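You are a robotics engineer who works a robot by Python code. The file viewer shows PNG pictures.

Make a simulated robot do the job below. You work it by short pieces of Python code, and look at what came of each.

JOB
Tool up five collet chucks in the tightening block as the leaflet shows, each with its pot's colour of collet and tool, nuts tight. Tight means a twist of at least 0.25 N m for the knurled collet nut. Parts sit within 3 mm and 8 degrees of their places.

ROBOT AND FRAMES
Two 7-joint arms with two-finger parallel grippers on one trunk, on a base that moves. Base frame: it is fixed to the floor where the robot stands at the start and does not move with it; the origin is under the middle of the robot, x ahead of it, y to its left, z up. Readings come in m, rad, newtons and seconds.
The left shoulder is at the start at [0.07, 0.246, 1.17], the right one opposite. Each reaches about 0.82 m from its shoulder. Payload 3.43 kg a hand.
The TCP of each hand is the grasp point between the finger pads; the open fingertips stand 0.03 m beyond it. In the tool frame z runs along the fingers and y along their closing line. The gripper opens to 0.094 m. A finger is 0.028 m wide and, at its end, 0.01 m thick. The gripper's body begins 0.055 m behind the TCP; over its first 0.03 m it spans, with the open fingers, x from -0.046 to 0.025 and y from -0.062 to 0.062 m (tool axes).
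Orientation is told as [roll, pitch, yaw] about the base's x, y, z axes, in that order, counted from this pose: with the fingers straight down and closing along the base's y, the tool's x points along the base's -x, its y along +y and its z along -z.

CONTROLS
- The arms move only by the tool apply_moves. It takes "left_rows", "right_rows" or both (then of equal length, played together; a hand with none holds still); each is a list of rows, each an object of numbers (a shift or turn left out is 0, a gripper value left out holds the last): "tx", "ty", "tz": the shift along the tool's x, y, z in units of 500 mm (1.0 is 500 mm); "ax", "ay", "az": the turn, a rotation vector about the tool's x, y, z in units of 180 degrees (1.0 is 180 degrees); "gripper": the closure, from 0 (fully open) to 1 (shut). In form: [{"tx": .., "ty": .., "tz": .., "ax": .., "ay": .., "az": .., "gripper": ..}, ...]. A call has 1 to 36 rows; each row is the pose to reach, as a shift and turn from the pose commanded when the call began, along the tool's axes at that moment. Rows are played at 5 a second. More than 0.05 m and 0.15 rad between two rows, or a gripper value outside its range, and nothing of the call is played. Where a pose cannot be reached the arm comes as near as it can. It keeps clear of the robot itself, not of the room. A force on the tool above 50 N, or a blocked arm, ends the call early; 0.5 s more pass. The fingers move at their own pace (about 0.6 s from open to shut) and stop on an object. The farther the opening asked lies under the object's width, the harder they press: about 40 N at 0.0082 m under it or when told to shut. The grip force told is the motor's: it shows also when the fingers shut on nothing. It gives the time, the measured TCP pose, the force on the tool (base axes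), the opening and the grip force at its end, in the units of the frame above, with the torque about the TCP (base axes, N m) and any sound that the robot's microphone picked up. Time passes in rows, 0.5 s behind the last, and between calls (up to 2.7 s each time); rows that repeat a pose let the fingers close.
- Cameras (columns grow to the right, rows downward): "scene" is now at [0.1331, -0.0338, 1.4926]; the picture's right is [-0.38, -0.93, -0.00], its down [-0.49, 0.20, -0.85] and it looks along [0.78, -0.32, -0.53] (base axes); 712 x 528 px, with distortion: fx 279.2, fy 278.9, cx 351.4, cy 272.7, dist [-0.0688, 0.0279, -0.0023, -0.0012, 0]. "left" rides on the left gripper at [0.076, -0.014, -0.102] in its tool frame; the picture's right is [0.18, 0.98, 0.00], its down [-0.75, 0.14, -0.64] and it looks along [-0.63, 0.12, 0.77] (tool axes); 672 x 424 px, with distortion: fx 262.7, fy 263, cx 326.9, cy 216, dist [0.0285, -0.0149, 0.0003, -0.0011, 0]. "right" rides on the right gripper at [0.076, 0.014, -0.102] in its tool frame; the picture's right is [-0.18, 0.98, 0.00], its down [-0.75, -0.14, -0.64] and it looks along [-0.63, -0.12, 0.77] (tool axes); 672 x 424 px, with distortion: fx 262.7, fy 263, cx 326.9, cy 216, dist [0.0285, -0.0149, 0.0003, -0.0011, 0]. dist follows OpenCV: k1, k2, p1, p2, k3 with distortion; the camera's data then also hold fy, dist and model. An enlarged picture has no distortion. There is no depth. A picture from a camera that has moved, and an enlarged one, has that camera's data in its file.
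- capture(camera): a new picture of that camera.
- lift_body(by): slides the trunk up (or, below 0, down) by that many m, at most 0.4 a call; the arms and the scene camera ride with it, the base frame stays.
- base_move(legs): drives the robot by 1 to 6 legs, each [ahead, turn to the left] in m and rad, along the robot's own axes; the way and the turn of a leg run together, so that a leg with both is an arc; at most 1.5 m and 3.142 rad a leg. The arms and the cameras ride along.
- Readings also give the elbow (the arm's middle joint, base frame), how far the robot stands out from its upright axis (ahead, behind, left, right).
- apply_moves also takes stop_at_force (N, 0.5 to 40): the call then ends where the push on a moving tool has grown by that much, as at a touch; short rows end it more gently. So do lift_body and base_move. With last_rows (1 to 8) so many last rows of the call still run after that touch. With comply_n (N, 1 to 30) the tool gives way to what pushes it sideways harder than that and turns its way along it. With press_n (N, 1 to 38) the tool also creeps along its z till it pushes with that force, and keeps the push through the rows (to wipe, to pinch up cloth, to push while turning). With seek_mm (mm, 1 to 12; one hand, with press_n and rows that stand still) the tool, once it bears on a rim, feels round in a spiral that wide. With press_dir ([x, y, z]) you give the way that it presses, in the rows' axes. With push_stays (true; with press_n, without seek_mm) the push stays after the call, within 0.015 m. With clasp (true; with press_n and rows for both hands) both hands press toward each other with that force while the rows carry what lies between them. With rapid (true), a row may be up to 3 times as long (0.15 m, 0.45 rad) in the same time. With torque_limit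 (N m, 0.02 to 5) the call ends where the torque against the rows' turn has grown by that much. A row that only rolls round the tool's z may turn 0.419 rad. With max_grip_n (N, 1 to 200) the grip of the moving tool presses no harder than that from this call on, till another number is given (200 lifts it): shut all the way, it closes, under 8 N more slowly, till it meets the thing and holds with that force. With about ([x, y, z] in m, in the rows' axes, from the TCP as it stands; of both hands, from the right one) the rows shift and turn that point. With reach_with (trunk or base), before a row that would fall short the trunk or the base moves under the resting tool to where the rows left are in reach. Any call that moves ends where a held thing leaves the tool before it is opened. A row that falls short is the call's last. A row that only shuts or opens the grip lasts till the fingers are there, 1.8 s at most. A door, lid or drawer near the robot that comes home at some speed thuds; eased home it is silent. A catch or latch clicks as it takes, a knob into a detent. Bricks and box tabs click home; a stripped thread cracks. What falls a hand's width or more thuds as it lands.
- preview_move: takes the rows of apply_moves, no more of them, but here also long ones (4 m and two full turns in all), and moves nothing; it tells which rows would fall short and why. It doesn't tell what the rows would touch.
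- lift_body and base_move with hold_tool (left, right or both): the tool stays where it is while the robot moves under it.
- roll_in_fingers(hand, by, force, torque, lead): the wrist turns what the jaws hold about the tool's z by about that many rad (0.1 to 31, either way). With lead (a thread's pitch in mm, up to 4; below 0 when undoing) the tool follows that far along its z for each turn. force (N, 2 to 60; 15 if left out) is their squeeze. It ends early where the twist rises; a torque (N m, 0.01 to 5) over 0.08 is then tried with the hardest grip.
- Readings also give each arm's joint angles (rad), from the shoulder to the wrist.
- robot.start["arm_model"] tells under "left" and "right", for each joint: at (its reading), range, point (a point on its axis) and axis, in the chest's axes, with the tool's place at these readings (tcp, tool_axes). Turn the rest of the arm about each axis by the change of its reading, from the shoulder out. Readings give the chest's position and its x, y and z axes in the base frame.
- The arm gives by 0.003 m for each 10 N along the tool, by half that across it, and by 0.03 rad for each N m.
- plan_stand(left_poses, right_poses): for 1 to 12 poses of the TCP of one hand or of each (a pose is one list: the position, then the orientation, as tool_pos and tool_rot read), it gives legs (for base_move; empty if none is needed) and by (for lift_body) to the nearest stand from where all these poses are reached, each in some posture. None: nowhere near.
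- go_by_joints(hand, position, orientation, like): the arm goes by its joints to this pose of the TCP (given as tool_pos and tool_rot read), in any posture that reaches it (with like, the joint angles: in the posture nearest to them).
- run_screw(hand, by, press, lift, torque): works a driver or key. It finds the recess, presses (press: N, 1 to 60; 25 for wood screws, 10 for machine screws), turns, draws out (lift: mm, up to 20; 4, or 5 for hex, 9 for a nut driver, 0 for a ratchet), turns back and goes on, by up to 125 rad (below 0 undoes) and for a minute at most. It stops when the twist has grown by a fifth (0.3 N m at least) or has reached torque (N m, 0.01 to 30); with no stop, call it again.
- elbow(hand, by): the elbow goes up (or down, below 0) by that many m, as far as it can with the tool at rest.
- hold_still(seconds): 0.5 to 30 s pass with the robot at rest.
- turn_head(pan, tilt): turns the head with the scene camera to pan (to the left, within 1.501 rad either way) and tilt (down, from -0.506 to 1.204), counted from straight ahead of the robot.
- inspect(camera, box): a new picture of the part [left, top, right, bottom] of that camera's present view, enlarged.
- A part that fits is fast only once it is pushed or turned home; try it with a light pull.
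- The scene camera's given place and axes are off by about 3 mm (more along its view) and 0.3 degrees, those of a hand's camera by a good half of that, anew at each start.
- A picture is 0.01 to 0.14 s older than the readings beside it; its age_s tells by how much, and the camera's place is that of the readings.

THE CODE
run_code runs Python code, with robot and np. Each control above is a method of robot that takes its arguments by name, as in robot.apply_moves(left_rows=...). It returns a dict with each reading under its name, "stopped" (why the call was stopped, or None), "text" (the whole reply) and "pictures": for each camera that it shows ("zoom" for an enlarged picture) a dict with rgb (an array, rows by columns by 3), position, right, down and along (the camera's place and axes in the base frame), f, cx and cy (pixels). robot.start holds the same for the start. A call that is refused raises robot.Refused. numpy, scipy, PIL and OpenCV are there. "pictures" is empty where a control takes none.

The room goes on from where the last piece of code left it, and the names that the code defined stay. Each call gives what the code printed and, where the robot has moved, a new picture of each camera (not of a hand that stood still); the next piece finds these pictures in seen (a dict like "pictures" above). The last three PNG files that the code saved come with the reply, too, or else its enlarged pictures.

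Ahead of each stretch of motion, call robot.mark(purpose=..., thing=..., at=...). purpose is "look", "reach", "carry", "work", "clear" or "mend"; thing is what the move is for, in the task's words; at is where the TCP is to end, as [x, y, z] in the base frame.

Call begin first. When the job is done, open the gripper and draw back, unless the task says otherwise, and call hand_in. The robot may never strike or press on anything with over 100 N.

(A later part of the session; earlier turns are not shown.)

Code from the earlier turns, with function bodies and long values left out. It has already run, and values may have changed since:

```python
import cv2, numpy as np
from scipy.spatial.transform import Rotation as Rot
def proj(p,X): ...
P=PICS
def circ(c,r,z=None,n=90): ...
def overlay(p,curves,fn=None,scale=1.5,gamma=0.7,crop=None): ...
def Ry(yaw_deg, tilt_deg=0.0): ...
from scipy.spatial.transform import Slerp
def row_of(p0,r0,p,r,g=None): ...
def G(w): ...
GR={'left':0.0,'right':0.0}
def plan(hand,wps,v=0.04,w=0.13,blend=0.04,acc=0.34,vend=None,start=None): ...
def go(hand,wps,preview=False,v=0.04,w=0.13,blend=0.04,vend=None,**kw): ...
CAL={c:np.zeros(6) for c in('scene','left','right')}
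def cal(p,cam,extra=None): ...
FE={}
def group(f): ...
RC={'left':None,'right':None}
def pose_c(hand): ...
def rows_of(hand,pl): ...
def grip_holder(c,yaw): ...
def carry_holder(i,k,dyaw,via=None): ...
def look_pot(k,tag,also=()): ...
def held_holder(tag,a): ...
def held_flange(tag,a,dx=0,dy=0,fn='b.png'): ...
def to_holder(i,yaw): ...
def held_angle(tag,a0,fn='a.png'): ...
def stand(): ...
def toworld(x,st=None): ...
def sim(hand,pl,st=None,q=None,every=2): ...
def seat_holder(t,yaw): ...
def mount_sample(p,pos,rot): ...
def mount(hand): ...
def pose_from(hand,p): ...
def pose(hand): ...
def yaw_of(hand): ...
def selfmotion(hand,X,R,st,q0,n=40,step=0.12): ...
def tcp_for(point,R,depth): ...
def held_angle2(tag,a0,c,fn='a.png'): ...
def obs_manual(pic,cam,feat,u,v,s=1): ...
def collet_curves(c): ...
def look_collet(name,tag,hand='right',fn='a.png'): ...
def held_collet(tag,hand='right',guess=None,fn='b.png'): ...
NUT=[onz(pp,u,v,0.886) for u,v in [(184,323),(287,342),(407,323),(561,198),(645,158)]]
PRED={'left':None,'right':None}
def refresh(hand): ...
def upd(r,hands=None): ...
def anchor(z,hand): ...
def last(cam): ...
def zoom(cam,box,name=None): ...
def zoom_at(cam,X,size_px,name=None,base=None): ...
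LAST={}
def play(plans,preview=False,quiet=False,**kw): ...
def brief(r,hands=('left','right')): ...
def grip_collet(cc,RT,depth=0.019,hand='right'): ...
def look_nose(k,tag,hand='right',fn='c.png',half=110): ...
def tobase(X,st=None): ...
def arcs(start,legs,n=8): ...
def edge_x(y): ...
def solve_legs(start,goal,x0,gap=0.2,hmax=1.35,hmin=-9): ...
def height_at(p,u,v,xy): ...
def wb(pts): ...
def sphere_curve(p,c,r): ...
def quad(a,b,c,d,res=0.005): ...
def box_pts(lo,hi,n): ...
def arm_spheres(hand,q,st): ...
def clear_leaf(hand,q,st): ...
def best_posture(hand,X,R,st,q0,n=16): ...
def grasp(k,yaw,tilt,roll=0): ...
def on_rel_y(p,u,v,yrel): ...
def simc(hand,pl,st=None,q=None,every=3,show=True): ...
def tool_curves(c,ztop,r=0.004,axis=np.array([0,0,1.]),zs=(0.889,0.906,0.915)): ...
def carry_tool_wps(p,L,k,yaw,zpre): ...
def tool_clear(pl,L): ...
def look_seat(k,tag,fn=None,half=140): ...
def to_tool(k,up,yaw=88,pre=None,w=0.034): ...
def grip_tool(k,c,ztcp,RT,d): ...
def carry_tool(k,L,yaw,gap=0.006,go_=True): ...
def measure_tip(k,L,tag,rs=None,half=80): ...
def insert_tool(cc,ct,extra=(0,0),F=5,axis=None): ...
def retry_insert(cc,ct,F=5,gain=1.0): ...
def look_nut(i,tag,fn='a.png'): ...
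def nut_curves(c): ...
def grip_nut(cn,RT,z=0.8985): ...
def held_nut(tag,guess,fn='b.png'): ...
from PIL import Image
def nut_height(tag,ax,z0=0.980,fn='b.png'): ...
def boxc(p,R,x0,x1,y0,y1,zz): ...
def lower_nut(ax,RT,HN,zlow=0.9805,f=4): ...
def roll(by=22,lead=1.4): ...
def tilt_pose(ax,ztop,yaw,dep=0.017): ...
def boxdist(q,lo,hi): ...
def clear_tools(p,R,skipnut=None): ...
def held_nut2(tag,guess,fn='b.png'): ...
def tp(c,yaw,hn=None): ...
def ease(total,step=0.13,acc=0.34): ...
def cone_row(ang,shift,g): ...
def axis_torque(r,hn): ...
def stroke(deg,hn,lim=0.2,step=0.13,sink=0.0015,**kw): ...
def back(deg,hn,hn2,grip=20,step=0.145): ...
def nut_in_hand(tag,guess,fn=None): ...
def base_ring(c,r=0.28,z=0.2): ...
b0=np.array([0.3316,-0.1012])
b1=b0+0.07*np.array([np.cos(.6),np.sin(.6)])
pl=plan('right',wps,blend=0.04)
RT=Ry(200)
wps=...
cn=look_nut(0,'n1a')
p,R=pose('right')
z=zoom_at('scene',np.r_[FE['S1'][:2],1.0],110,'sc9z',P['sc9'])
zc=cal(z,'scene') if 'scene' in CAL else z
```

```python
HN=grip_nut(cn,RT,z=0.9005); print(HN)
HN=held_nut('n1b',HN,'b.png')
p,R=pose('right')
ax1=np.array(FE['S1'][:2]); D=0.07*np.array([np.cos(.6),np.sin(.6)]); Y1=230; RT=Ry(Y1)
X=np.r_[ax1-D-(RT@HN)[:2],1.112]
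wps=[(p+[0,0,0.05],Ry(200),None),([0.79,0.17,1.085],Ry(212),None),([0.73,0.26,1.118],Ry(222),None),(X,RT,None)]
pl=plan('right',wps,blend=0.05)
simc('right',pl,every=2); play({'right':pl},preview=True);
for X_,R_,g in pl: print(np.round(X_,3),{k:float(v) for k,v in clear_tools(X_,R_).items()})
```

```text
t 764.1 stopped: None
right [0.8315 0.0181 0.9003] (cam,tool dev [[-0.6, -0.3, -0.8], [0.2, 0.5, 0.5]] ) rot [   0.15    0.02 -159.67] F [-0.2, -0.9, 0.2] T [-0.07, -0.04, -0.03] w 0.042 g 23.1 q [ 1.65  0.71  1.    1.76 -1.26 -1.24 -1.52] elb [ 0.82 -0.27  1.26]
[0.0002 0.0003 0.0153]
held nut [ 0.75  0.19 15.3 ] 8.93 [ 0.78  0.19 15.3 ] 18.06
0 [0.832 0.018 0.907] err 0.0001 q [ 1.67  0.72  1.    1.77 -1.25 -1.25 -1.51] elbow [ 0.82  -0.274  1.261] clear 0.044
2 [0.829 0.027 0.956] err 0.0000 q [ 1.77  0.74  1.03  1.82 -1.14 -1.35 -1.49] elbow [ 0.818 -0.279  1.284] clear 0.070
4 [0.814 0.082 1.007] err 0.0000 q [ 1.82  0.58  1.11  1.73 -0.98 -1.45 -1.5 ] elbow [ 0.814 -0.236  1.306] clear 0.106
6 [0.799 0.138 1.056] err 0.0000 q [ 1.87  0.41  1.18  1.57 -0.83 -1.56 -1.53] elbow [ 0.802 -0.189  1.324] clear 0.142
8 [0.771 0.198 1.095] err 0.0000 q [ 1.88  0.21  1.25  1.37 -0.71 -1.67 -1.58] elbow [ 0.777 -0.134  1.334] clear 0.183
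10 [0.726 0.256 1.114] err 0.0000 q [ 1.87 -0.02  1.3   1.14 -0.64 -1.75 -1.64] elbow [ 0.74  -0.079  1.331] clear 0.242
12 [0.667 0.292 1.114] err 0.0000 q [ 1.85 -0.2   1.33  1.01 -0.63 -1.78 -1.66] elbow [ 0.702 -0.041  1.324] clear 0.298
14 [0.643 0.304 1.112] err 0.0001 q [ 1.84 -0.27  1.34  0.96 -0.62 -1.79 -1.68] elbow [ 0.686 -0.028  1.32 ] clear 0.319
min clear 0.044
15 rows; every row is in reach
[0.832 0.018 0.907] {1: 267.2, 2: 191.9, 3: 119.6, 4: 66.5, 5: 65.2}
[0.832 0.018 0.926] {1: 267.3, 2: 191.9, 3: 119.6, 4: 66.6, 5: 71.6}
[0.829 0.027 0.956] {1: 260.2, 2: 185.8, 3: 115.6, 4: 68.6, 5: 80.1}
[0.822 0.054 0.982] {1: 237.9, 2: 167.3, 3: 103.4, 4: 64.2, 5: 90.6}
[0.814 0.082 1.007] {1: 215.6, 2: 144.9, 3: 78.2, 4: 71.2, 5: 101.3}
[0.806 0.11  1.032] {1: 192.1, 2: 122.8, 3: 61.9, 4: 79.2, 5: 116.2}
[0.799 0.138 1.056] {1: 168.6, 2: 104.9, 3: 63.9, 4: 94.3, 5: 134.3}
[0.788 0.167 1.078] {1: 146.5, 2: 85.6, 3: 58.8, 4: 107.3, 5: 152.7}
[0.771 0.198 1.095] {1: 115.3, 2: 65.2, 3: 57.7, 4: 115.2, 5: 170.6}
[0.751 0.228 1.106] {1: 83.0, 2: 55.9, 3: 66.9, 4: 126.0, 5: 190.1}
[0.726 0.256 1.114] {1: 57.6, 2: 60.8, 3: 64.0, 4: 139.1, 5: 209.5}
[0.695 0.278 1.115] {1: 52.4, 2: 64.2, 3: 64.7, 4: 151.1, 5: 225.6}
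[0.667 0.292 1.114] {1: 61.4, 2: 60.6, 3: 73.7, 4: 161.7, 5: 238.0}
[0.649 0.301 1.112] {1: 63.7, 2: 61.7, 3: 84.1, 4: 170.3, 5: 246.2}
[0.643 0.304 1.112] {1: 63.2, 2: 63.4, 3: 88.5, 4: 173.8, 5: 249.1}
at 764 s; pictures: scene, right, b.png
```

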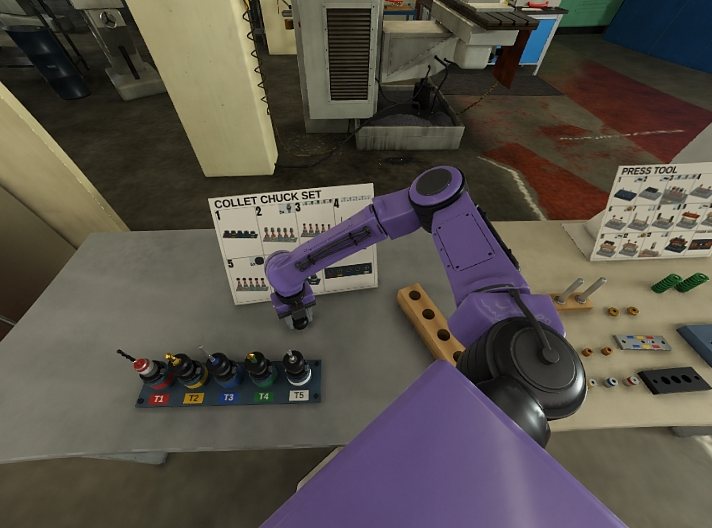

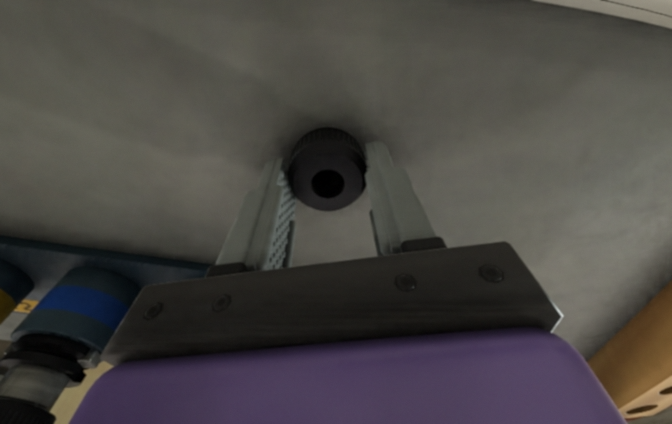

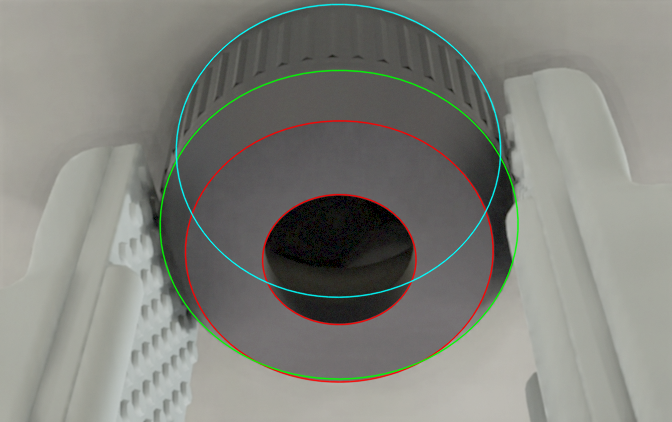

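```python
robot.mark(purpose='carry',thing='collet nut',at=[float(ax1[0]),float(ax1[1]),0.9986])
r=play({'right':pl})
assert not r['stopped'] and r['right_grasp_force']>12
r=upd(robot.base_move(legs=[[0.07,0.0]])); LAST['r']=r
for h_ in('left','right'): PRED[h_]=None; RC[h_]=None
brief(r); print(r['robot x, y, heading'])
HN=held_nut('n1c',HN,'b.png')
p,R=pose('right')
z=zoom_at('right',np.r_[ax1,1.0],130,'n1cz',P['n1c'])
cc=look_seat(1,'n1cz','a.png',half=100)
print('nut top',p+R@HN,'bottom',p+R@(HN+[0,0,0.024]))
```

```text
t 767.8 stopped: None
right [0.6441 0.3029 1.113 ] (cam,tool dev [[0.3, -0.4, 0.8], [0.1, -0.1, -0.4]] ) rot [  -0.03    0.02 -130.07] F [0.2, 0.2, -0.9] T [0.01, 0.01, 0.0] w 0.0419 g 23.5 q [ 1.86 -0.28  1.32  0.96 -0.61 -1.77 -1.68] elb [ 0.69 -0.03  1.33]
t 769.6 stopped: None
left [0.2466 0.5428 1.1249] (cam,tool dev [[-0.3, 0.6, -0.1], [0.3, -0.6, 0.1]] ) rot [  0.13 -37.74 -78.03] F [0.2, 0.7, -0.3] T [0.03, -0.01, -0.01] w 0.0941 g 0.1 q [ 1.5   2.01  1.66  1.58  0.25 -2.87 -0.96] elb [0.07 0.36 1.26]
right [0.7    0.343  1.1144] (cam,tool dev [[-0.4, 0.3, -0.3], [0.4, -0.3, 0.3]] ) rot [   0.02    0.13 -130.02] F [0.3, 0.0, -1.7] T [-0.01, 0.01, 0.0] w 0.0419 g 23.9 q [ 1.86 -0.28  1.32  0.96 -0.61 -1.77 -1.69] elb [0.75 0.01 1.32]
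[0.3945, -0.0613, 0.601]
held nut [ 0.85  0.19 15.3 ] 8.99 [ 0.8   0.18 15.3 ] 18.06
S1 [0.7012 0.3454 0.9759] d [-0.34  1.28] 11.09 2.13
nut top [0.7007 0.3435 1.0991] bottom [0.7008 0.3436 1.0751]
at 770 s; pictures: scene, right, left, b.png, a.png
```

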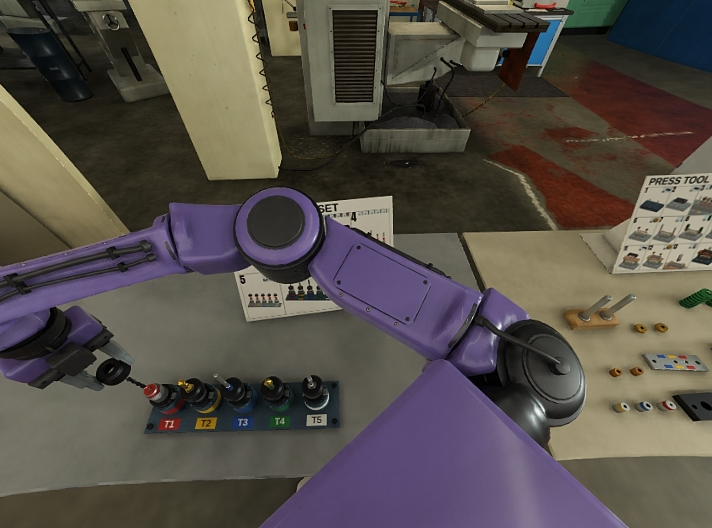

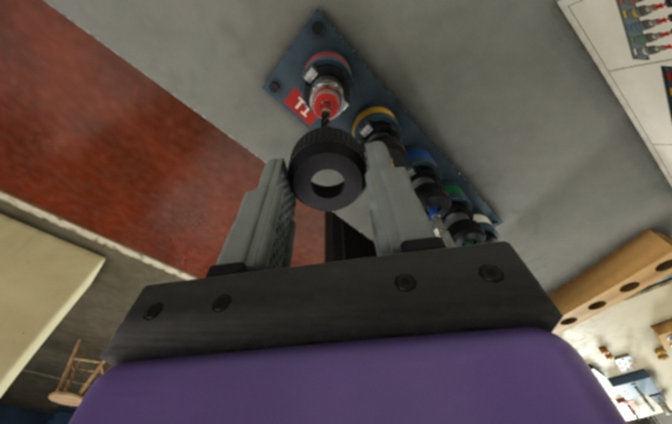

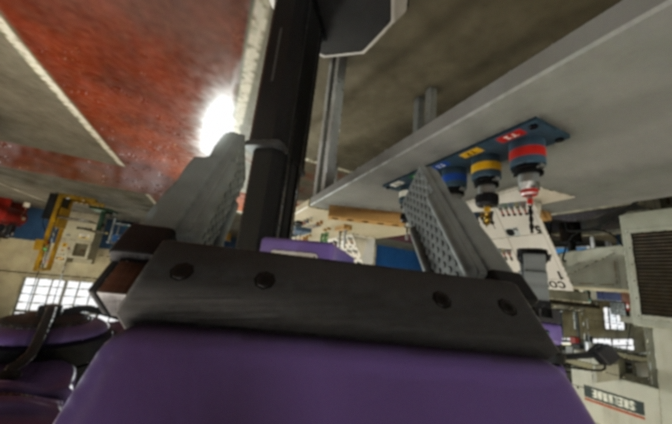

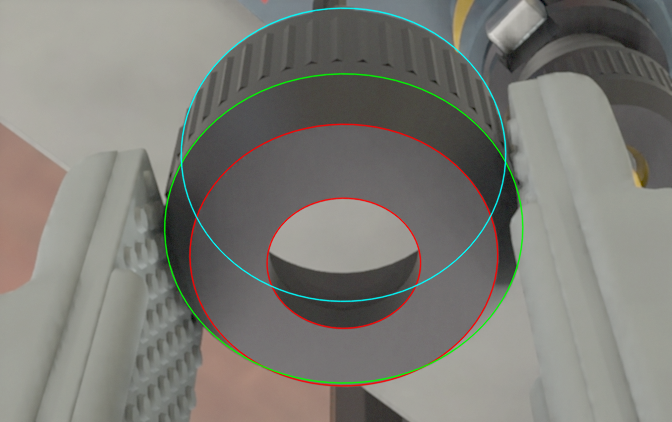

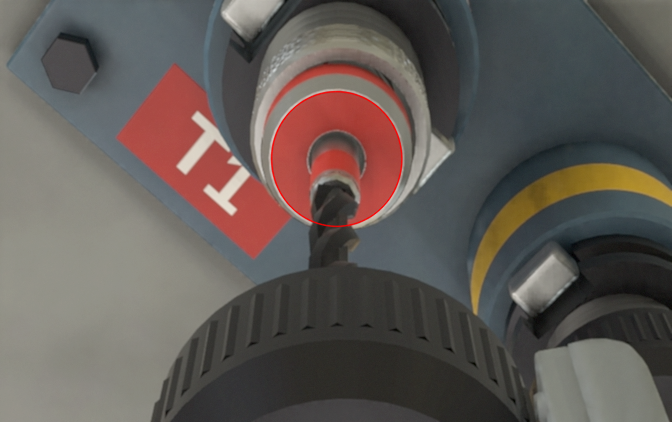

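```python
r=lower_nut(cc,RT,HN)
h=held_nut('n1d',HN,'b.png')
P['sc10']=last('scene'); z=zoom_at('scene',np.r_[ax1,1.02],130,'sc10z',P['sc10']); Image.fromarray((255*(z['rgb']/255.)**0.6).astype('uint8')).save('c.png')
P['l10']=last('left'); z=zoom_at('left',np.r_[ax1,1.02],112,'l10z',P['l10']); Image.fromarray((255*(z['rgb'][::-1,::-1]/255.)**0.6).astype('uint8')).save('a.png')
```

```text
t 775.5 stopped: stopped in row 27 (right hand): the force on the tool changed by as much as was asked; the commanded pose now lies on the row's line, as far along as the tool got
right [0.7026 0.3462 1.0008] (cam,tool dev [[1.0, 0.5, 0.5], [-1.0, -0.5, -0.5]] ) rot [   0.1     0.07 -130.08] F [0.4, -1.4, -1.5] T [-0.01, -0.02, -0.01] w 0.0407 g 23.6 q [ 1.66 -0.32  1.2   0.92 -0.8  -1.56 -1.77] elb [0.74 0.02 1.27]
nut top [0.7034 0.3467 0.9855]
held nut [ 0.36  0.03 15.3 ] 9.08 [-0.06 -0.63 15.3 ] 19.26
at 775 s; pictures: scene, right, b.png, c.png, a.png
```

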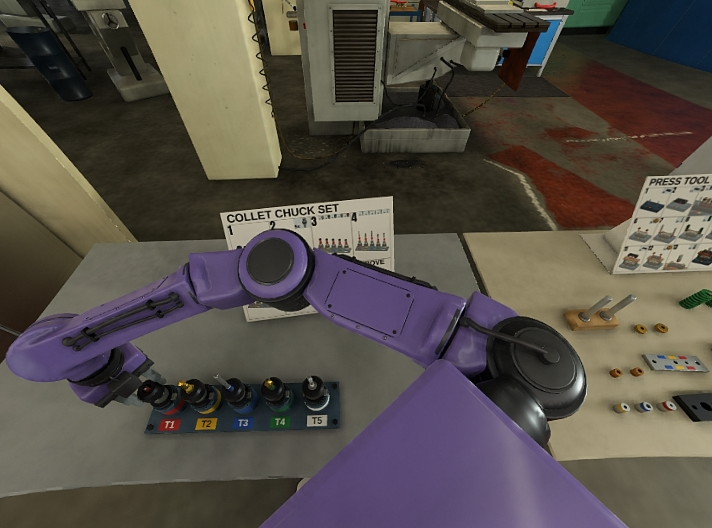

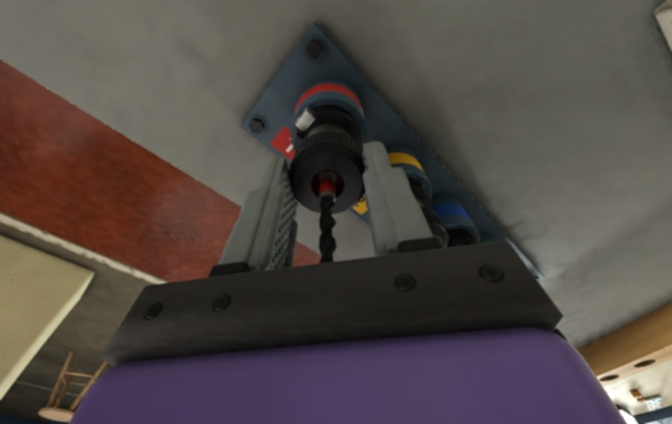

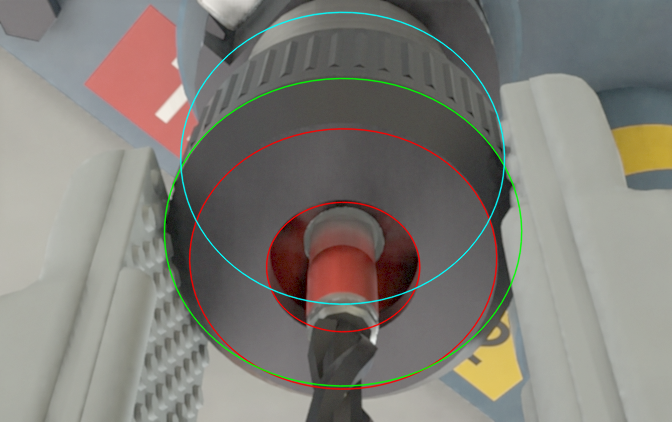

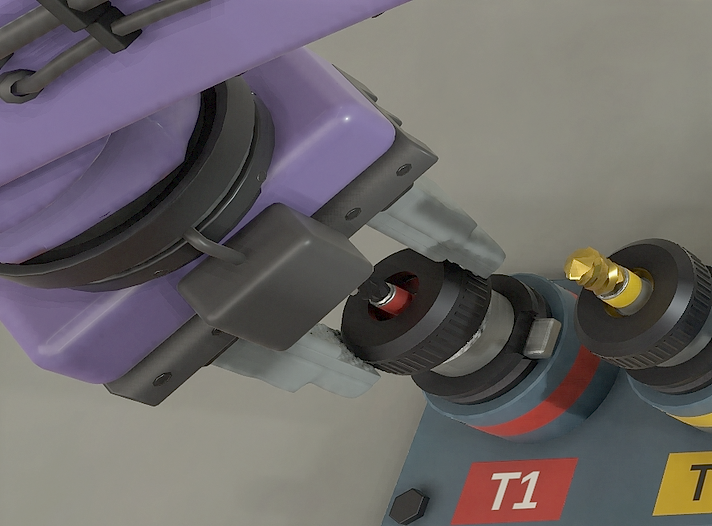

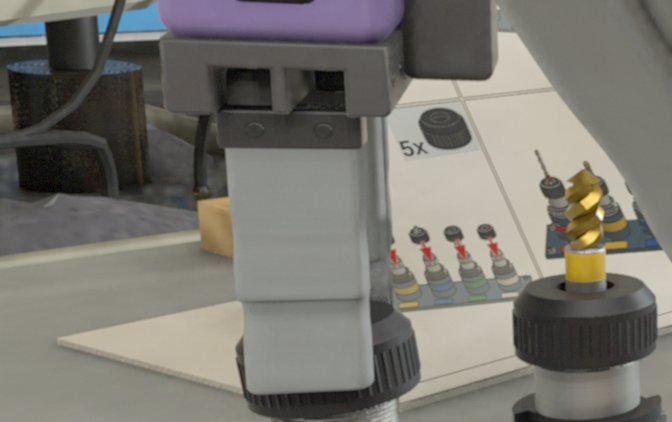

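```python
from scipy.optimize import minimize
from scipy.ndimage import gaussian_filter, map_coordinates
p,R=pose('right'); zc=cal(P['n1dhn'],'right')
g=gaussian_filter((zc['rgb'].astype(float).mean(2)/255)**0.5,1.2); gy,gx=np.gradient(g)
def nut3(c,th,r,d,a0=0,a1=360,n=60):
    t=np.radians(np.linspace(a0,a1,n)); Rt=Rot.from_euler('y',-th,degrees=True).as_matrix()
    return p+(np.array(c)+np.c_[r*np.cos(t),r*np.sin(t),np.full(n,d)]@Rt.T)@R.T
def sc(x):
    s=0
    for r_,d,a0,a1 in((0.009,0,-120,120),(0.018,0,-40,40),(0.018,0,130,160),(0.018,0,200,230),(0.0215,0.005,-55,55),(0.0215,0.024,-50,50)):
        uv=proj(zc,nut3(x[:3]/1000,x[3],r_,d,a0,a1)); tg=np.gradient(uv,axis=0); nn=np.c_[tg[:,1],-tg[:,0]]; nn/=np.linalg.norm(nn,axis=1)[:,None]
        v=map_coordinates(gx,uv.T[::-1],order=1)*nn[:,0]+map_coordinates(gy,uv.T[::-1],order=1)*nn[:,1]; s+=np.sqrt(np.abs(v)).mean()*(a1-a0)**0.5
    return -s
best=sorted((minimize(sc,[x_,0.1,z_,t_],method='Nelder-Mead',options=dict(initial_simplex=np.array([x_,0.1,z_,t_])+np.r_[np.zeros((1,4)),np.diag([.5,.3,.7,2])])) for x_ in(0,1,2) for z_ in(13.5,15) for t_ in(6,10,14)),key=lambda o:o.fun)
for o in best[:4]: print(np.round(o.x,2),round(o.fun,3))
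xb=best[0].x; cv=[nut3(xb[:3]/1000,xb[3],r_,d) for r_,d in((0.009,0),(0.018,0),(0.0215,0.005),(0.0215,0.024))]
overlay(zc,cv,'b.png',gamma=0.5,scale=1)
zl=cal(P['l10z'],'left'); overlay(zl,cv+[(circ(np.r_[ax1,0.966],0.016),(0,255,0)),(circ(np.r_[ax1,0.954],0.016),(0,255,0))],'a.png',gamma=0.6,scale=1)
zs=cal(P['sc10z'],'scene') if 'scene' in CAL else P['sc10z']; overlay(zs,cv,'c.png',gamma=0.6,scale=1)
print('top',p+R@(xb[:3]/1000),'bottom',cv[3].mean(0))
```

```text
[ 0.45  0.05 14.86  6.42] -8.107
[ 0.45  0.05 14.86  6.42] -8.107
[ 0.45  0.05 14.86  6.42] -8.107
[ 0.45  0.05 14.86  6.42] -8.107
top [0.703  0.3465 0.9859] bottom [0.7016 0.3447 0.9621]
at 775 s; pictures: b.png, a.png, c.png
```

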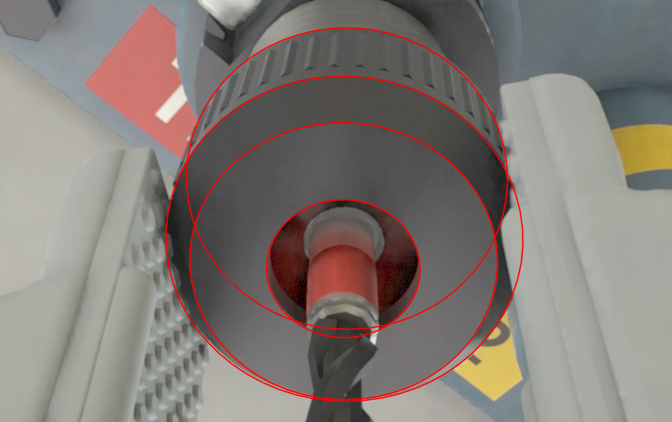

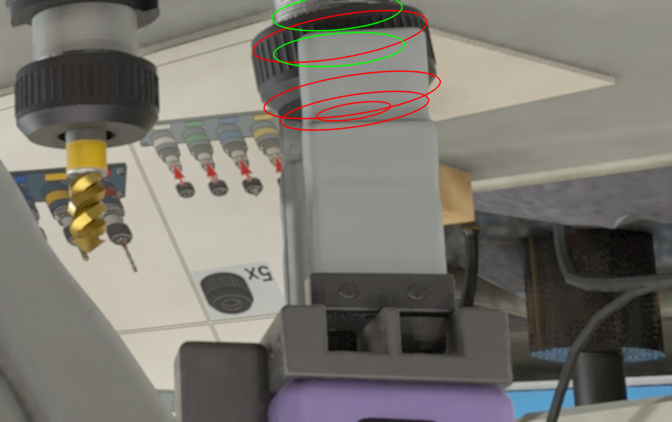

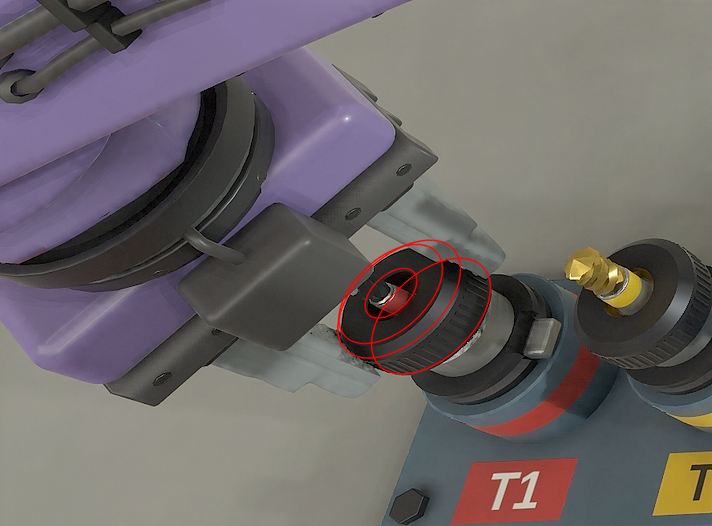

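```python
HN=xb[:3]/1000; TH=6.4; UPT=np.array([np.sin(np.radians(TH)),0,-np.cos(np.radians(TH))])
p,R=pose('right'); RT=R@Rot.from_euler('y',-TH,degrees=True).as_matrix(); print(RT@UPT, np.degrees(Rot.from_matrix(RT.T@Ry(Y1,-TH)).magnitude()))
RT=Ry(Y1,-TH); axm=np.array([0.7013,0.3444]); bot0=p+R@(HN-0.024*UPT); sl=Slerp([0,1],Rot.from_matrix([R,RT]))
def at_bot(b,Rr): return (np.array(b)-Rr@(HN-0.024*UPT),Rr,GR['right'])
pl=[at_bot(bot0+(np.r_[axm,bot0[2]]-bot0)*u+[0,0,dz],sl(u).as_matrix()) for u,dz in((0.1,0.001),(0.35,0.003),(0.65,0.005),(0.9,0.006),(1,0.006))]
pl+=[at_bot(np.r_[axm,z_],RT) for z_ in(0.9665,0.9645,0.9625,0.961,0.960,0.959,0.958,0.957,0.956)]
robot.mark(purpose='mend',thing='collet nut',at=[float(v) for v in at_bot(np.r_[axm,0.9593],RT)[0]])
r=play({'right':pl},stop_at_force=4)
p,R=pose('right'); print('nut top',p+R@HN)
def fit_tilt(tag,fn='b.png',t0=(0,3,6,9)):
    global p,R,zc,gx,gy
    P[tag]=last('right'); p,R=pose('right'); z=zoom_at('right',p+R@HN-[0,0,0.012],150,tag+'hn',P[tag]); zc=cal(z,'right')
    g=gaussian_filter((zc['rgb'].astype(float).mean(2)/255)**0.5,1.2); gy,gx=np.gradient(g); h0=HN*1000
    best=sorted((minimize(sc,[h0[0]+x_,h0[1],h0[2]+z_,t_],method='Nelder-Mead',options=dict(initial_simplex=np.array([h0[0]+x_,h0[1],h0[2]+z_,t_])+np.r_[np.zeros((1,4)),np.diag([.5,.3,.7,2])])) for x_ in(-1,0,1) for z_ in(-1,0.5) for t_ in t0),key=lambda o:o.fun)
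    xb=best[0].x; cv=[nut3(xb[:3]/1000,xb[3],r_,d) for r_,d in((0.009,0),(0.018,0),(0.0215,0.005),(0.0215,0.024))]
    if fn: overlay(zc,cv,fn,gamma=0.5,scale=1)
    up=R@np.array([np.sin(np.radians(xb[3])),0,-np.cos(np.radians(xb[3]))])
    print('nut in hand',np.round(xb,2),'score',round(best[0].fun,2),'top',np.round(p+R@xb[:3]/1000,4),'lean',round(np.degrees(np.arccos(up[2])),1)); return xb
xb=fit_tilt('n1e')
P['l11']=last('left'); z=zoom_at('left',np.r_[ax1,1.0],112,'l11z',P['l11']); Image.fromarray((255*(z['rgb'][::-1,::-1]/255.)**0.6).astype('uint8')).save('a.png')
```

```text
[0.1406 0.1697 0.9754] 12.731358365898803
t 778.2 stopped: stopped in row 11 (right hand): the force on the tool changed by as much as was asked; the commanded pose now lies on the row's line, as far along as the tool got
right [0.6991 0.342  0.9992] (cam,tool dev [[-0.3, -0.6, -0.3], [0.3, 0.6, 0.3]] ) rot [  -0.12    6.15 -130.12] F [0.8, 0.8, -2.0] T [0.08, 0.03, -0.04] w 0.0407 g 23.2 q [ 1.72 -0.26  1.17  1.1  -0.92 -1.41 -1.7 ] elb [0.76 0.01 1.28]
nut top [0.7005 0.3435 0.9844]
nut in hand [ 0.45  0.11 14.88  6.18] score -7.57 top [0.7005 0.3435 0.9844] lean 0.1
at 778 s; pictures: scene, right, b.png, a.png
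```

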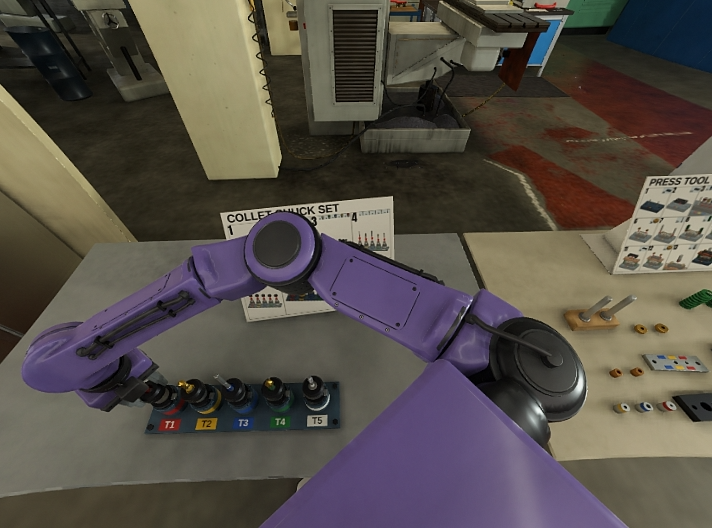

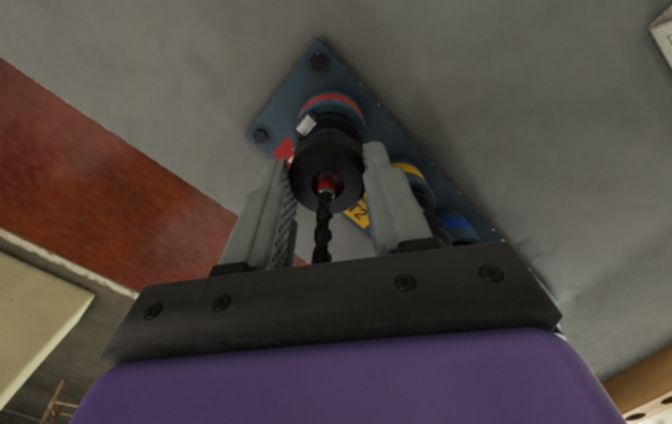

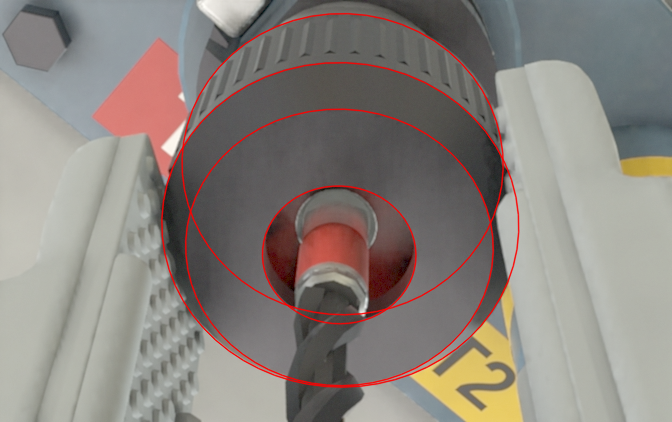

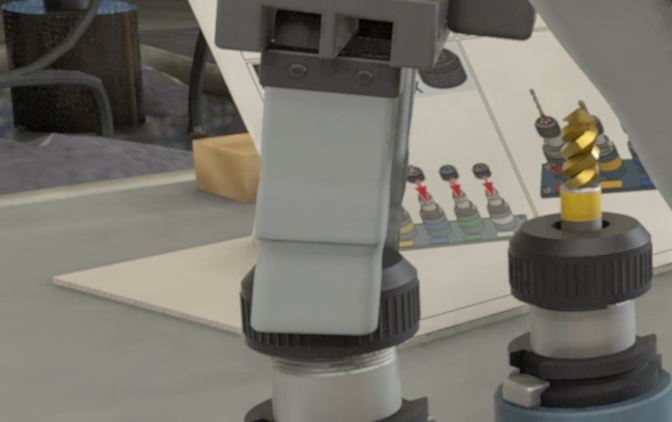

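```python
TH=6.2; UPT=np.array([np.sin(np.radians(TH)),0,-np.cos(np.radians(TH))]); HN=xb[:3]/1000
robot.mark(purpose='work',thing='collet nut',at=[0.7013,0.3444,0.995])
print(robot.preview_move(right_rows=[row_of(*pose('right'),*tp(np.r_[axm,0.984],230-140*u),GR['right']) for u in ease(np.radians(140))])['text'])
r=stroke(140,HN)
xb=fit_tilt('n1f')
```

```text
every row is in reach
t 783.0 stopped: None
right [0.7019 0.3461 0.9983] (cam,tool dev [[0.2, -1.0, 0.4], [-0.2, 1.0, -0.4]] ) rot [-0.32  5.83 90.28] F [1.5, 0.7, -1.5] T [0.03, -0.22, 0.07] w 0.0407 g 23.2 q [ 1.57 -0.41  1.27  0.74 -0.78 -1.78  0.69] elb [0.72 0.04 1.25]
turned 139.6 axis torque 0.067
nut in hand [ 0.31  0.06 15.21  6.09] score -9.79 top [0.7019 0.3442 0.9832] lean 0.4
at 783 s; pictures: scene, right, b.png
```

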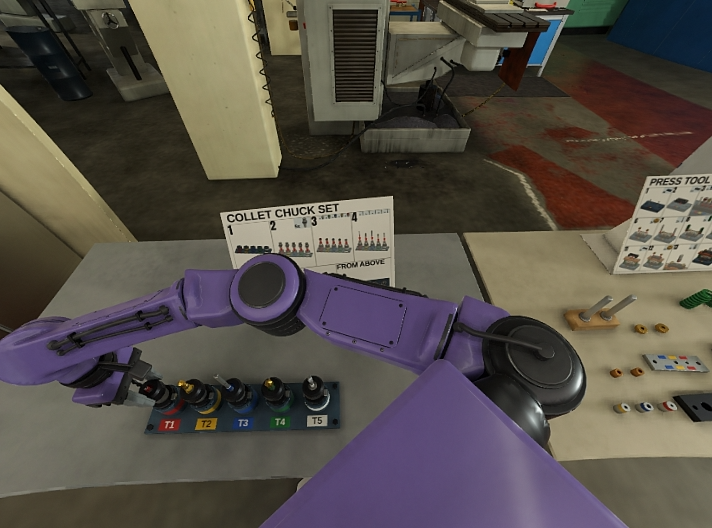

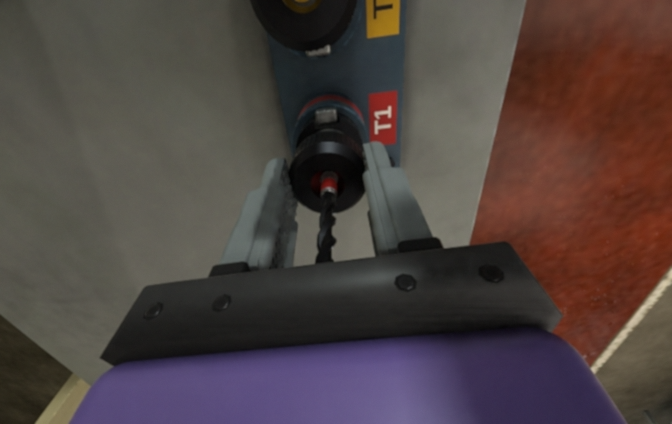

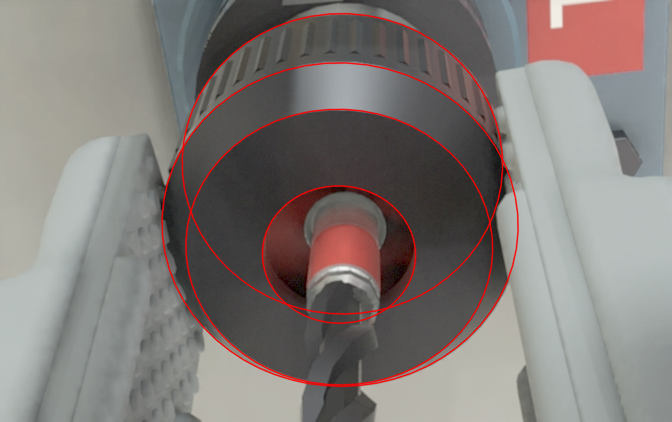

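```python
p,R=pose('right'); c=p+R@(xb[:3]/1000); Xn=c+[0,0,0.0150]; y0=yaw_of('right'); print(y0,Xn)
go_=G(0.054); pl=[(p,R,go_)]
sl=Slerp([0,1],Rot.from_matrix([R,Ry(y0+14)]))
for u in(0.15,0.5,1.0): pl.append((p+(Xn-p)*u,sl(u).as_matrix(),go_))
ys=y0+14+(255-y0-14)*ease(np.radians(255-y0-14),0.36)
pl+=[(Xn,Ry(y),go_ if i<len(ys)-1 else G(0.049)) for i,y in enumerate(ys)]+[(Xn,Ry(255),G(0.03))]
print(robot.preview_move(right_rows=rows_of('right',pl+[(Xn,Ry(255-25*k),G(0.03)) for k in range(1,11)]))['text'])
r=play({'right':pl},max_grip_n=18)
TH=0.; UPT=np.array([0,0,-1.]); HN=np.array([0,0,0.015])
xb=fit_tilt('n1g',t0=(-1,1))
```

```text
90.28269819595822 [0.7019 0.3442 0.9982]
every row is in reach
t 787.4 stopped: None
right [0.7019 0.3438 0.9994] (cam,tool dev [[-0.5, -1.1, 0.7], [0.4, 0.6, 0.7]] ) rot [  -0.1    -0.49 -105.38] F [0.5, -0.3, 0.9] T [0.02, -0.07, -0.01] w 0.0435 g 15.8 q [ 1.4  -0.27  1.6   0.93 -1.15 -1.86 -2.05] elb [0.75 0.01 1.21]
nut in hand [ 0.53  0.19 16.27  0.03] score -7.43 top [0.7021 0.3441 0.9831] lean 0.5
at 787 s; pictures: scene, right, b.png
```

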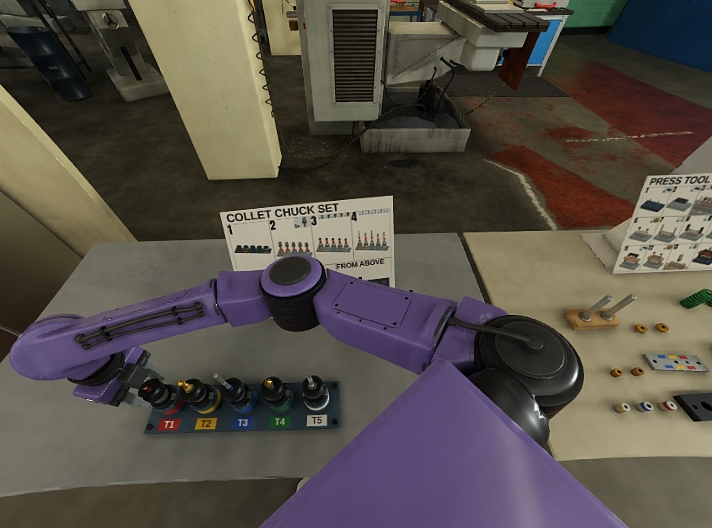

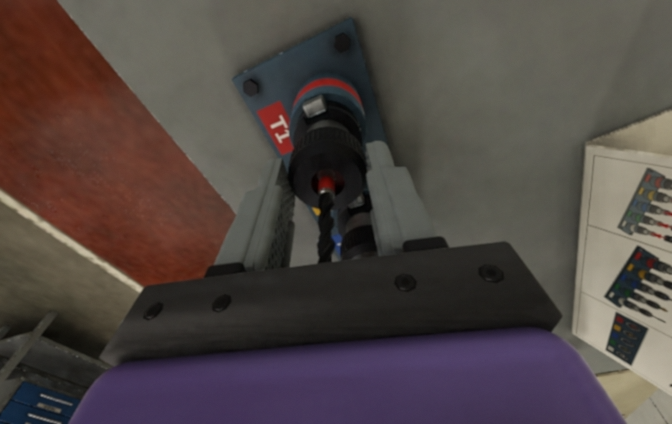

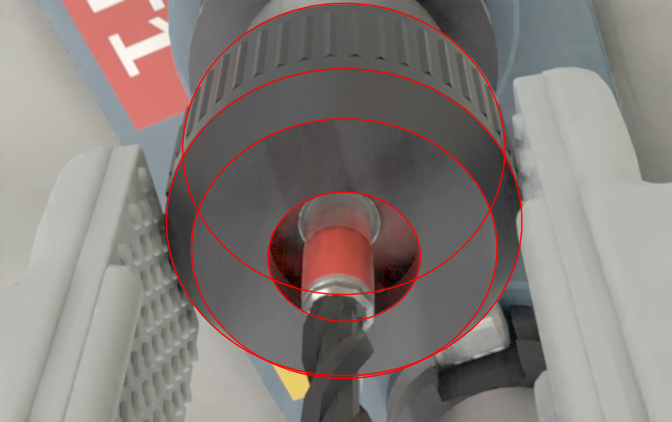

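```python
def rrow(a,t,g): return dict(tx=float(t[0]/0.5),ty=float(t[1]/0.5),tz=float(t[2]/0.5),az=float(a/np.pi),gripper=float(g))
def done(r):
    LAST['r']=r; RC['right']=None; PRED['right']=None; brief(r,('right',)); return r
def rstroke(deg,lim,step):
    a=np.radians(deg); y0=yaw_of('right')
    r=done(upd(robot.apply_moves(right_rows=[rrow(a*u,[0,0,0],GR['right']) for u in ease(a,step)],torque_limit=lim)))
    print('turned',round((y0-yaw_of('right'))%360,1)); return r
def rback(deg,t,grip):
    a=-np.radians(deg); us=ease(a,0.38)
    rows=[rrow(0,[0,0,0],G(0.054)),rrow(a*us[0],t,G(0.054))]+[rrow(a*u,t,G(0.054) if u<1-1e-9 else G(0.049)) for u in us[1:]]+[rrow(a,t,G(0.03))]
    r=done(upd(robot.apply_moves(right_rows=rows,max_grip_n=grip))); GR['right']=G(0.03); return r
tot=140
for i in range(3):
    r=rstroke(250,0.2,0.25); tot+=250
    xb=fit_tilt('n1h%d'%i,t0=(0,))
    if r['stopped']: break
    t=np.r_[np.clip(xb[:2]*0.5,-0.7,0.7),np.clip(xb[2]-15.3,-0.5,2.0)]/1000
    assert pose('right')[0][2]-t[2]>0.9935
    r=rback(250,t,18 if i<2 else 30)
    assert not r['stopped'] and r['right_grasp_force']>10
```

```text
t 792.0 stopped: None
right [0.7018 0.3436 0.999 ] (cam,tool dev [[0.6, 0.0, -0.1], [-0.6, -0.0, 0.1]] ) rot [0.12 0.29 4.71] F [3.1, 1.5, 0.6] T [0.1, -0.07, 0.04] w 0.0433 g 15.4 q [ 1.75 -0.35  1.06  0.94 -0.65 -1.45  2.09] elb [0.73 0.02 1.29]
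turned 249.9
nut in hand [ 0.51  0.08 16.4   1.16] score -8.82 top [0.7012 0.3437 0.9826] lean 0.9
t 796.6 stopped: None
right [0.7017 0.343  0.9977] (cam,tool dev [[-0.3, -0.0, -0.2], [0.3, 0.0, 0.2]] ) rot [  -0.36   -0.48 -105.03] F [1.5, -1.2, 0.0] T [-0.03, 0.0, 0.03] w 0.0427 g 15.3 q [ 1.39 -0.27  1.61  0.93 -1.16 -1.86 -2.06] elb [0.75 0.01 1.2 ]
t 801.2 stopped: None
right [0.7026 0.3437 0.9961] (cam,tool dev [[0.4, -0.2, -0.2], [-0.4, 0.2, 0.2]] ) rot [0.08 0.24 4.62] F [4.1, 1.1, 0.2] T [0.03, -0.16, 0.06] w 0.0404 g 16.0 q [ 1.73 -0.34  1.07  0.94 -0.68 -1.46  2.1 ] elb [0.74 0.02 1.28]
turned 250.3
nut in hand [ 0.89  0.06 15.54  0.72] score -8.53 top [0.7016 0.3437 0.9805] lean 0.5
t 806.0 stopped: None
right [0.7012 0.3441 0.997 ] (cam,tool dev [[0.1, -0.5, -0.3], [-0.1, 0.5, 0.3]] ) rot [  -0.03   -0.3  -105.05] F [3.3, -0.3, 1.1] T [-0.01, -0.03, -0.03] w 0.0436 g 15.9 q [ 1.38 -0.27  1.62  0.93 -1.18 -1.87 -2.06] elb [0.75 0.01 1.2 ]
t 810.6 stopped: None
right [0.7018 0.3449 0.9968] (cam,tool dev [[-0.1, 0.3, -0.2], [0.1, -0.3, 0.2]] ) rot [-0.16  0.18  4.62] F [4.4, 1.3, 0.6] T [0.2, -0.08, 0.04] w 0.0436 g 15.6 q [ 1.73 -0.35  1.07  0.93 -0.67 -1.47  2.1 ] elb [0.73 0.02 1.28]
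turned 250.3
nut in hand [ 0.59  0.07 16.69  1.62] score -8.21 top [0.7011 0.3449 0.9801] lean 1.5
t 815.3 stopped: None
right [0.7006 0.3439 0.9964] (cam,tool dev [[-1.1, -0.5, 0.0], [1.1, 0.5, -0.0]] ) rot [  -0.1    -0.46 -105.08] F [2.6, -0.1, 1.0] T [0.0, 0.04, 0.0] w 0.0403 g 28.0 q [ 1.39 -0.27  1.61  0.93 -1.16 -1.86 -2.06] elb [0.75 0.01 1.2 ]
at 815 s; pictures: scene, right, b.png
```

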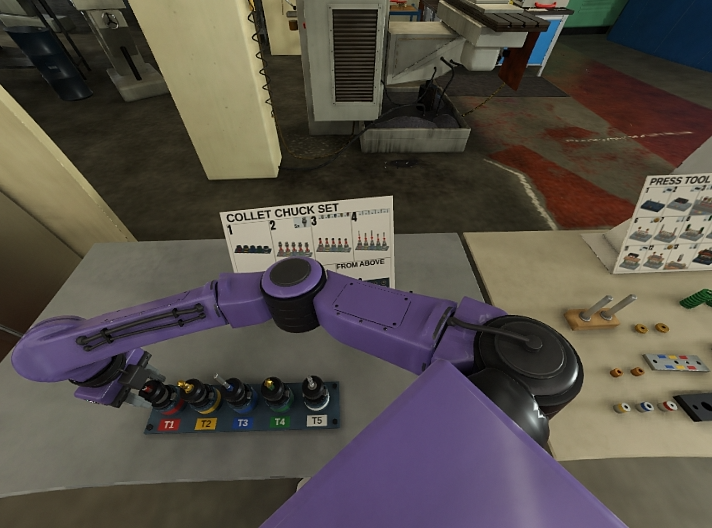

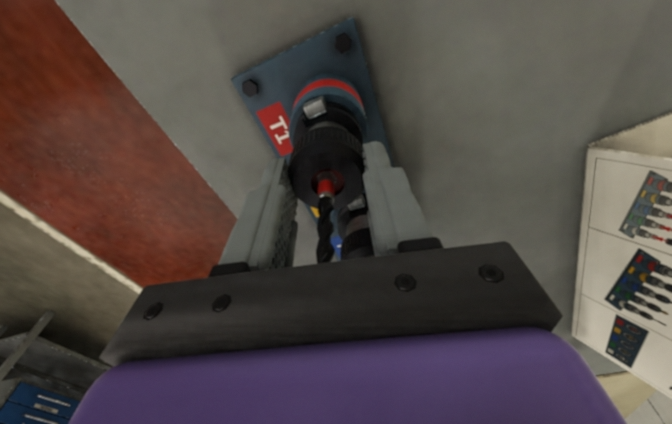

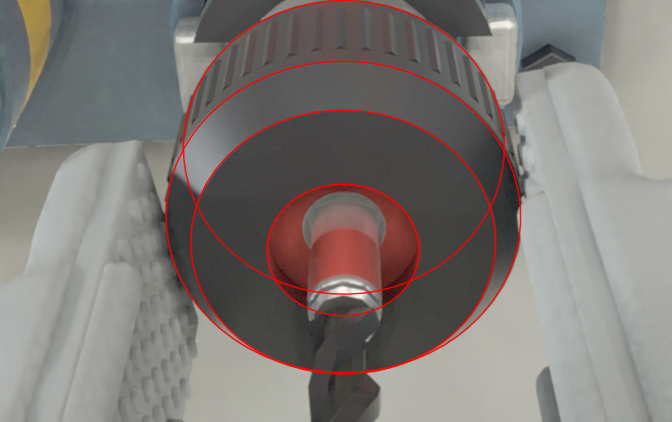

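```python
r=rstroke(250,0.33,0.135)
xb=fit_tilt('n1i',t0=(0,))
```

```text
t 822.2 stopped: stopped in row 32 (right hand): the torque grew by the amount asked; the commanded pose is now the measured one
right [0.7019 0.3446 0.9949] (cam,tool dev [[-0.3, 0.1, 0.3], [0.3, -0.1, -0.3]] ) rot [ 0.03 -0.32 33.68] F [1.8, 1.7, -0.1] T [0.08, 0.0, -0.05] w 0.0402 g 28.0 q [ 1.67 -0.32  1.16  0.94 -0.78 -1.52  1.64] elb [0.74 0.02 1.27]
turned 221.2
nut in hand [ 0.72  0.1  16.21  0.63] score -9.2 top [0.7013 0.3444 0.9786] lean 0.9
at 822 s; pictures: scene, right, b.png
```

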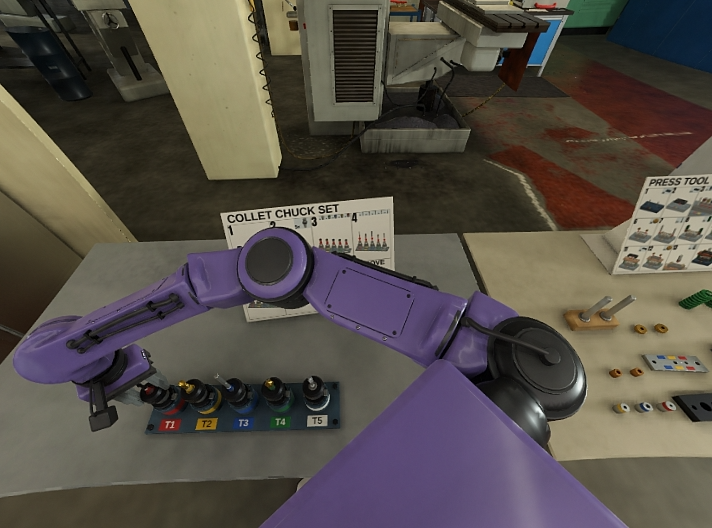

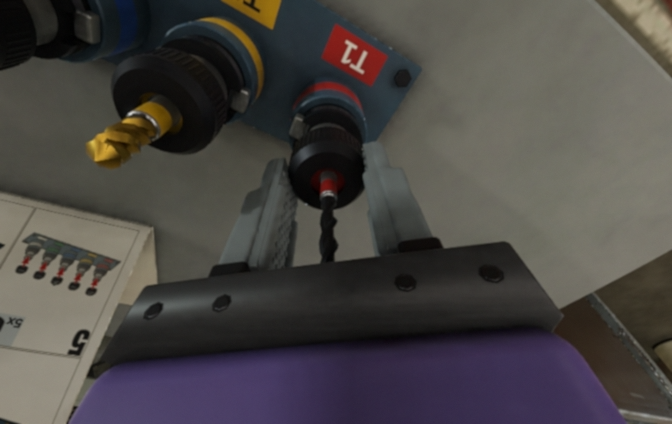

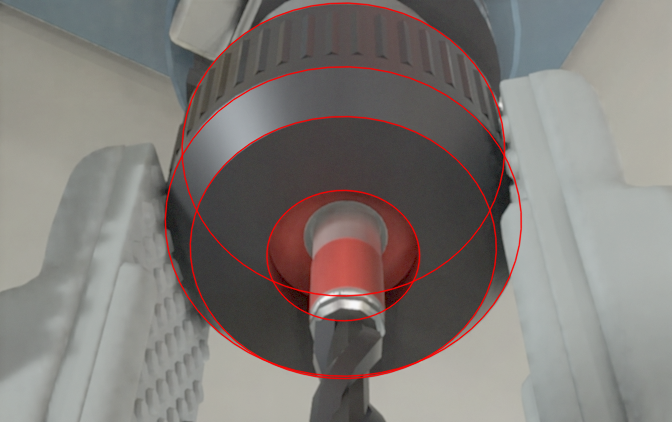

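```python
y0=yaw_of('right')
r=done(upd(robot.apply_moves(right_rows=[rrow(np.radians(a),[0,0,0],GR['right']) for a in (1,2,3,4,4,4)],torque_limit=0.65)))
print('turned',round(y0-yaw_of('right'),1), r.get('right_mean force'))
```

```text
t 824.0 stopped: None
right [0.7028 0.3443 0.9956] (cam,tool dev [[0.3, -0.6, -0.5], [-0.3, 0.6, 0.5]] ) rot [-0.14  0.03 30.89] F [0.8, -1.4, -1.7] T [-0.07, 0.02, 0.32] w 0.0402 g 27.7 q [ 1.68 -0.33  1.15  0.93 -0.76 -1.52  1.68] elb [0.74 0.02 1.27]
turned 2.8 [0.7, -0.63, -0.15]
at 824 s; pictures: scene
```

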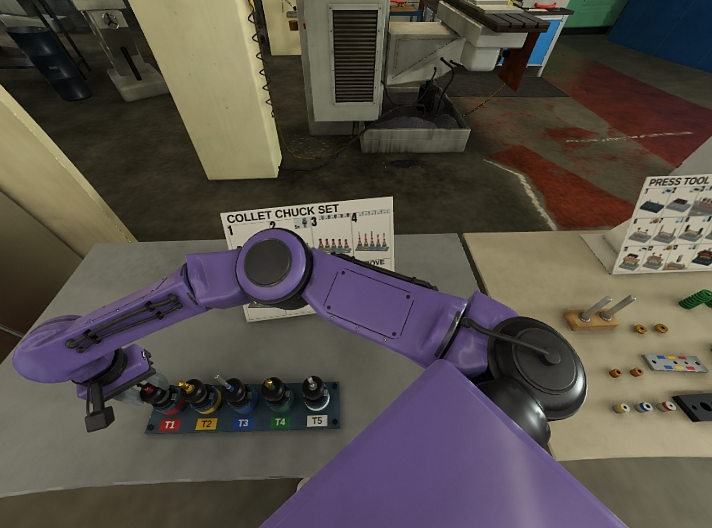

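```python
y0=yaw_of('right')
r=done(upd(robot.apply_moves(right_rows=[rrow(np.radians(a),[0,0,0],GR['right']) for a in (1.5,3.5,5.5,7,7,7)],torque_limit=0.3)))
print('turned',round(y0-yaw_of('right'),1), r.get('right_mean force'))
```

```text
t 825.0 stopped: stopped in row 3 (right hand): the torque grew by the amount asked; the commanded pose is now the measured one
right [0.7025 0.3445 0.9959] (cam,tool dev [[-0.0, -0.4, -0.1], [0.0, 0.4, 0.1]] ) rot [ 0.02  0.15 29.19] F [0.0, 2.3, -1.0] T [0.04, 0.03, -0.04] w 0.0402 g 28.2 q [ 1.68 -0.32  1.14  0.93 -0.75 -1.51  1.7 ] elb [0.74 0.02 1.28]
turned 1.7 None
at 825 s; pictures: scene
```

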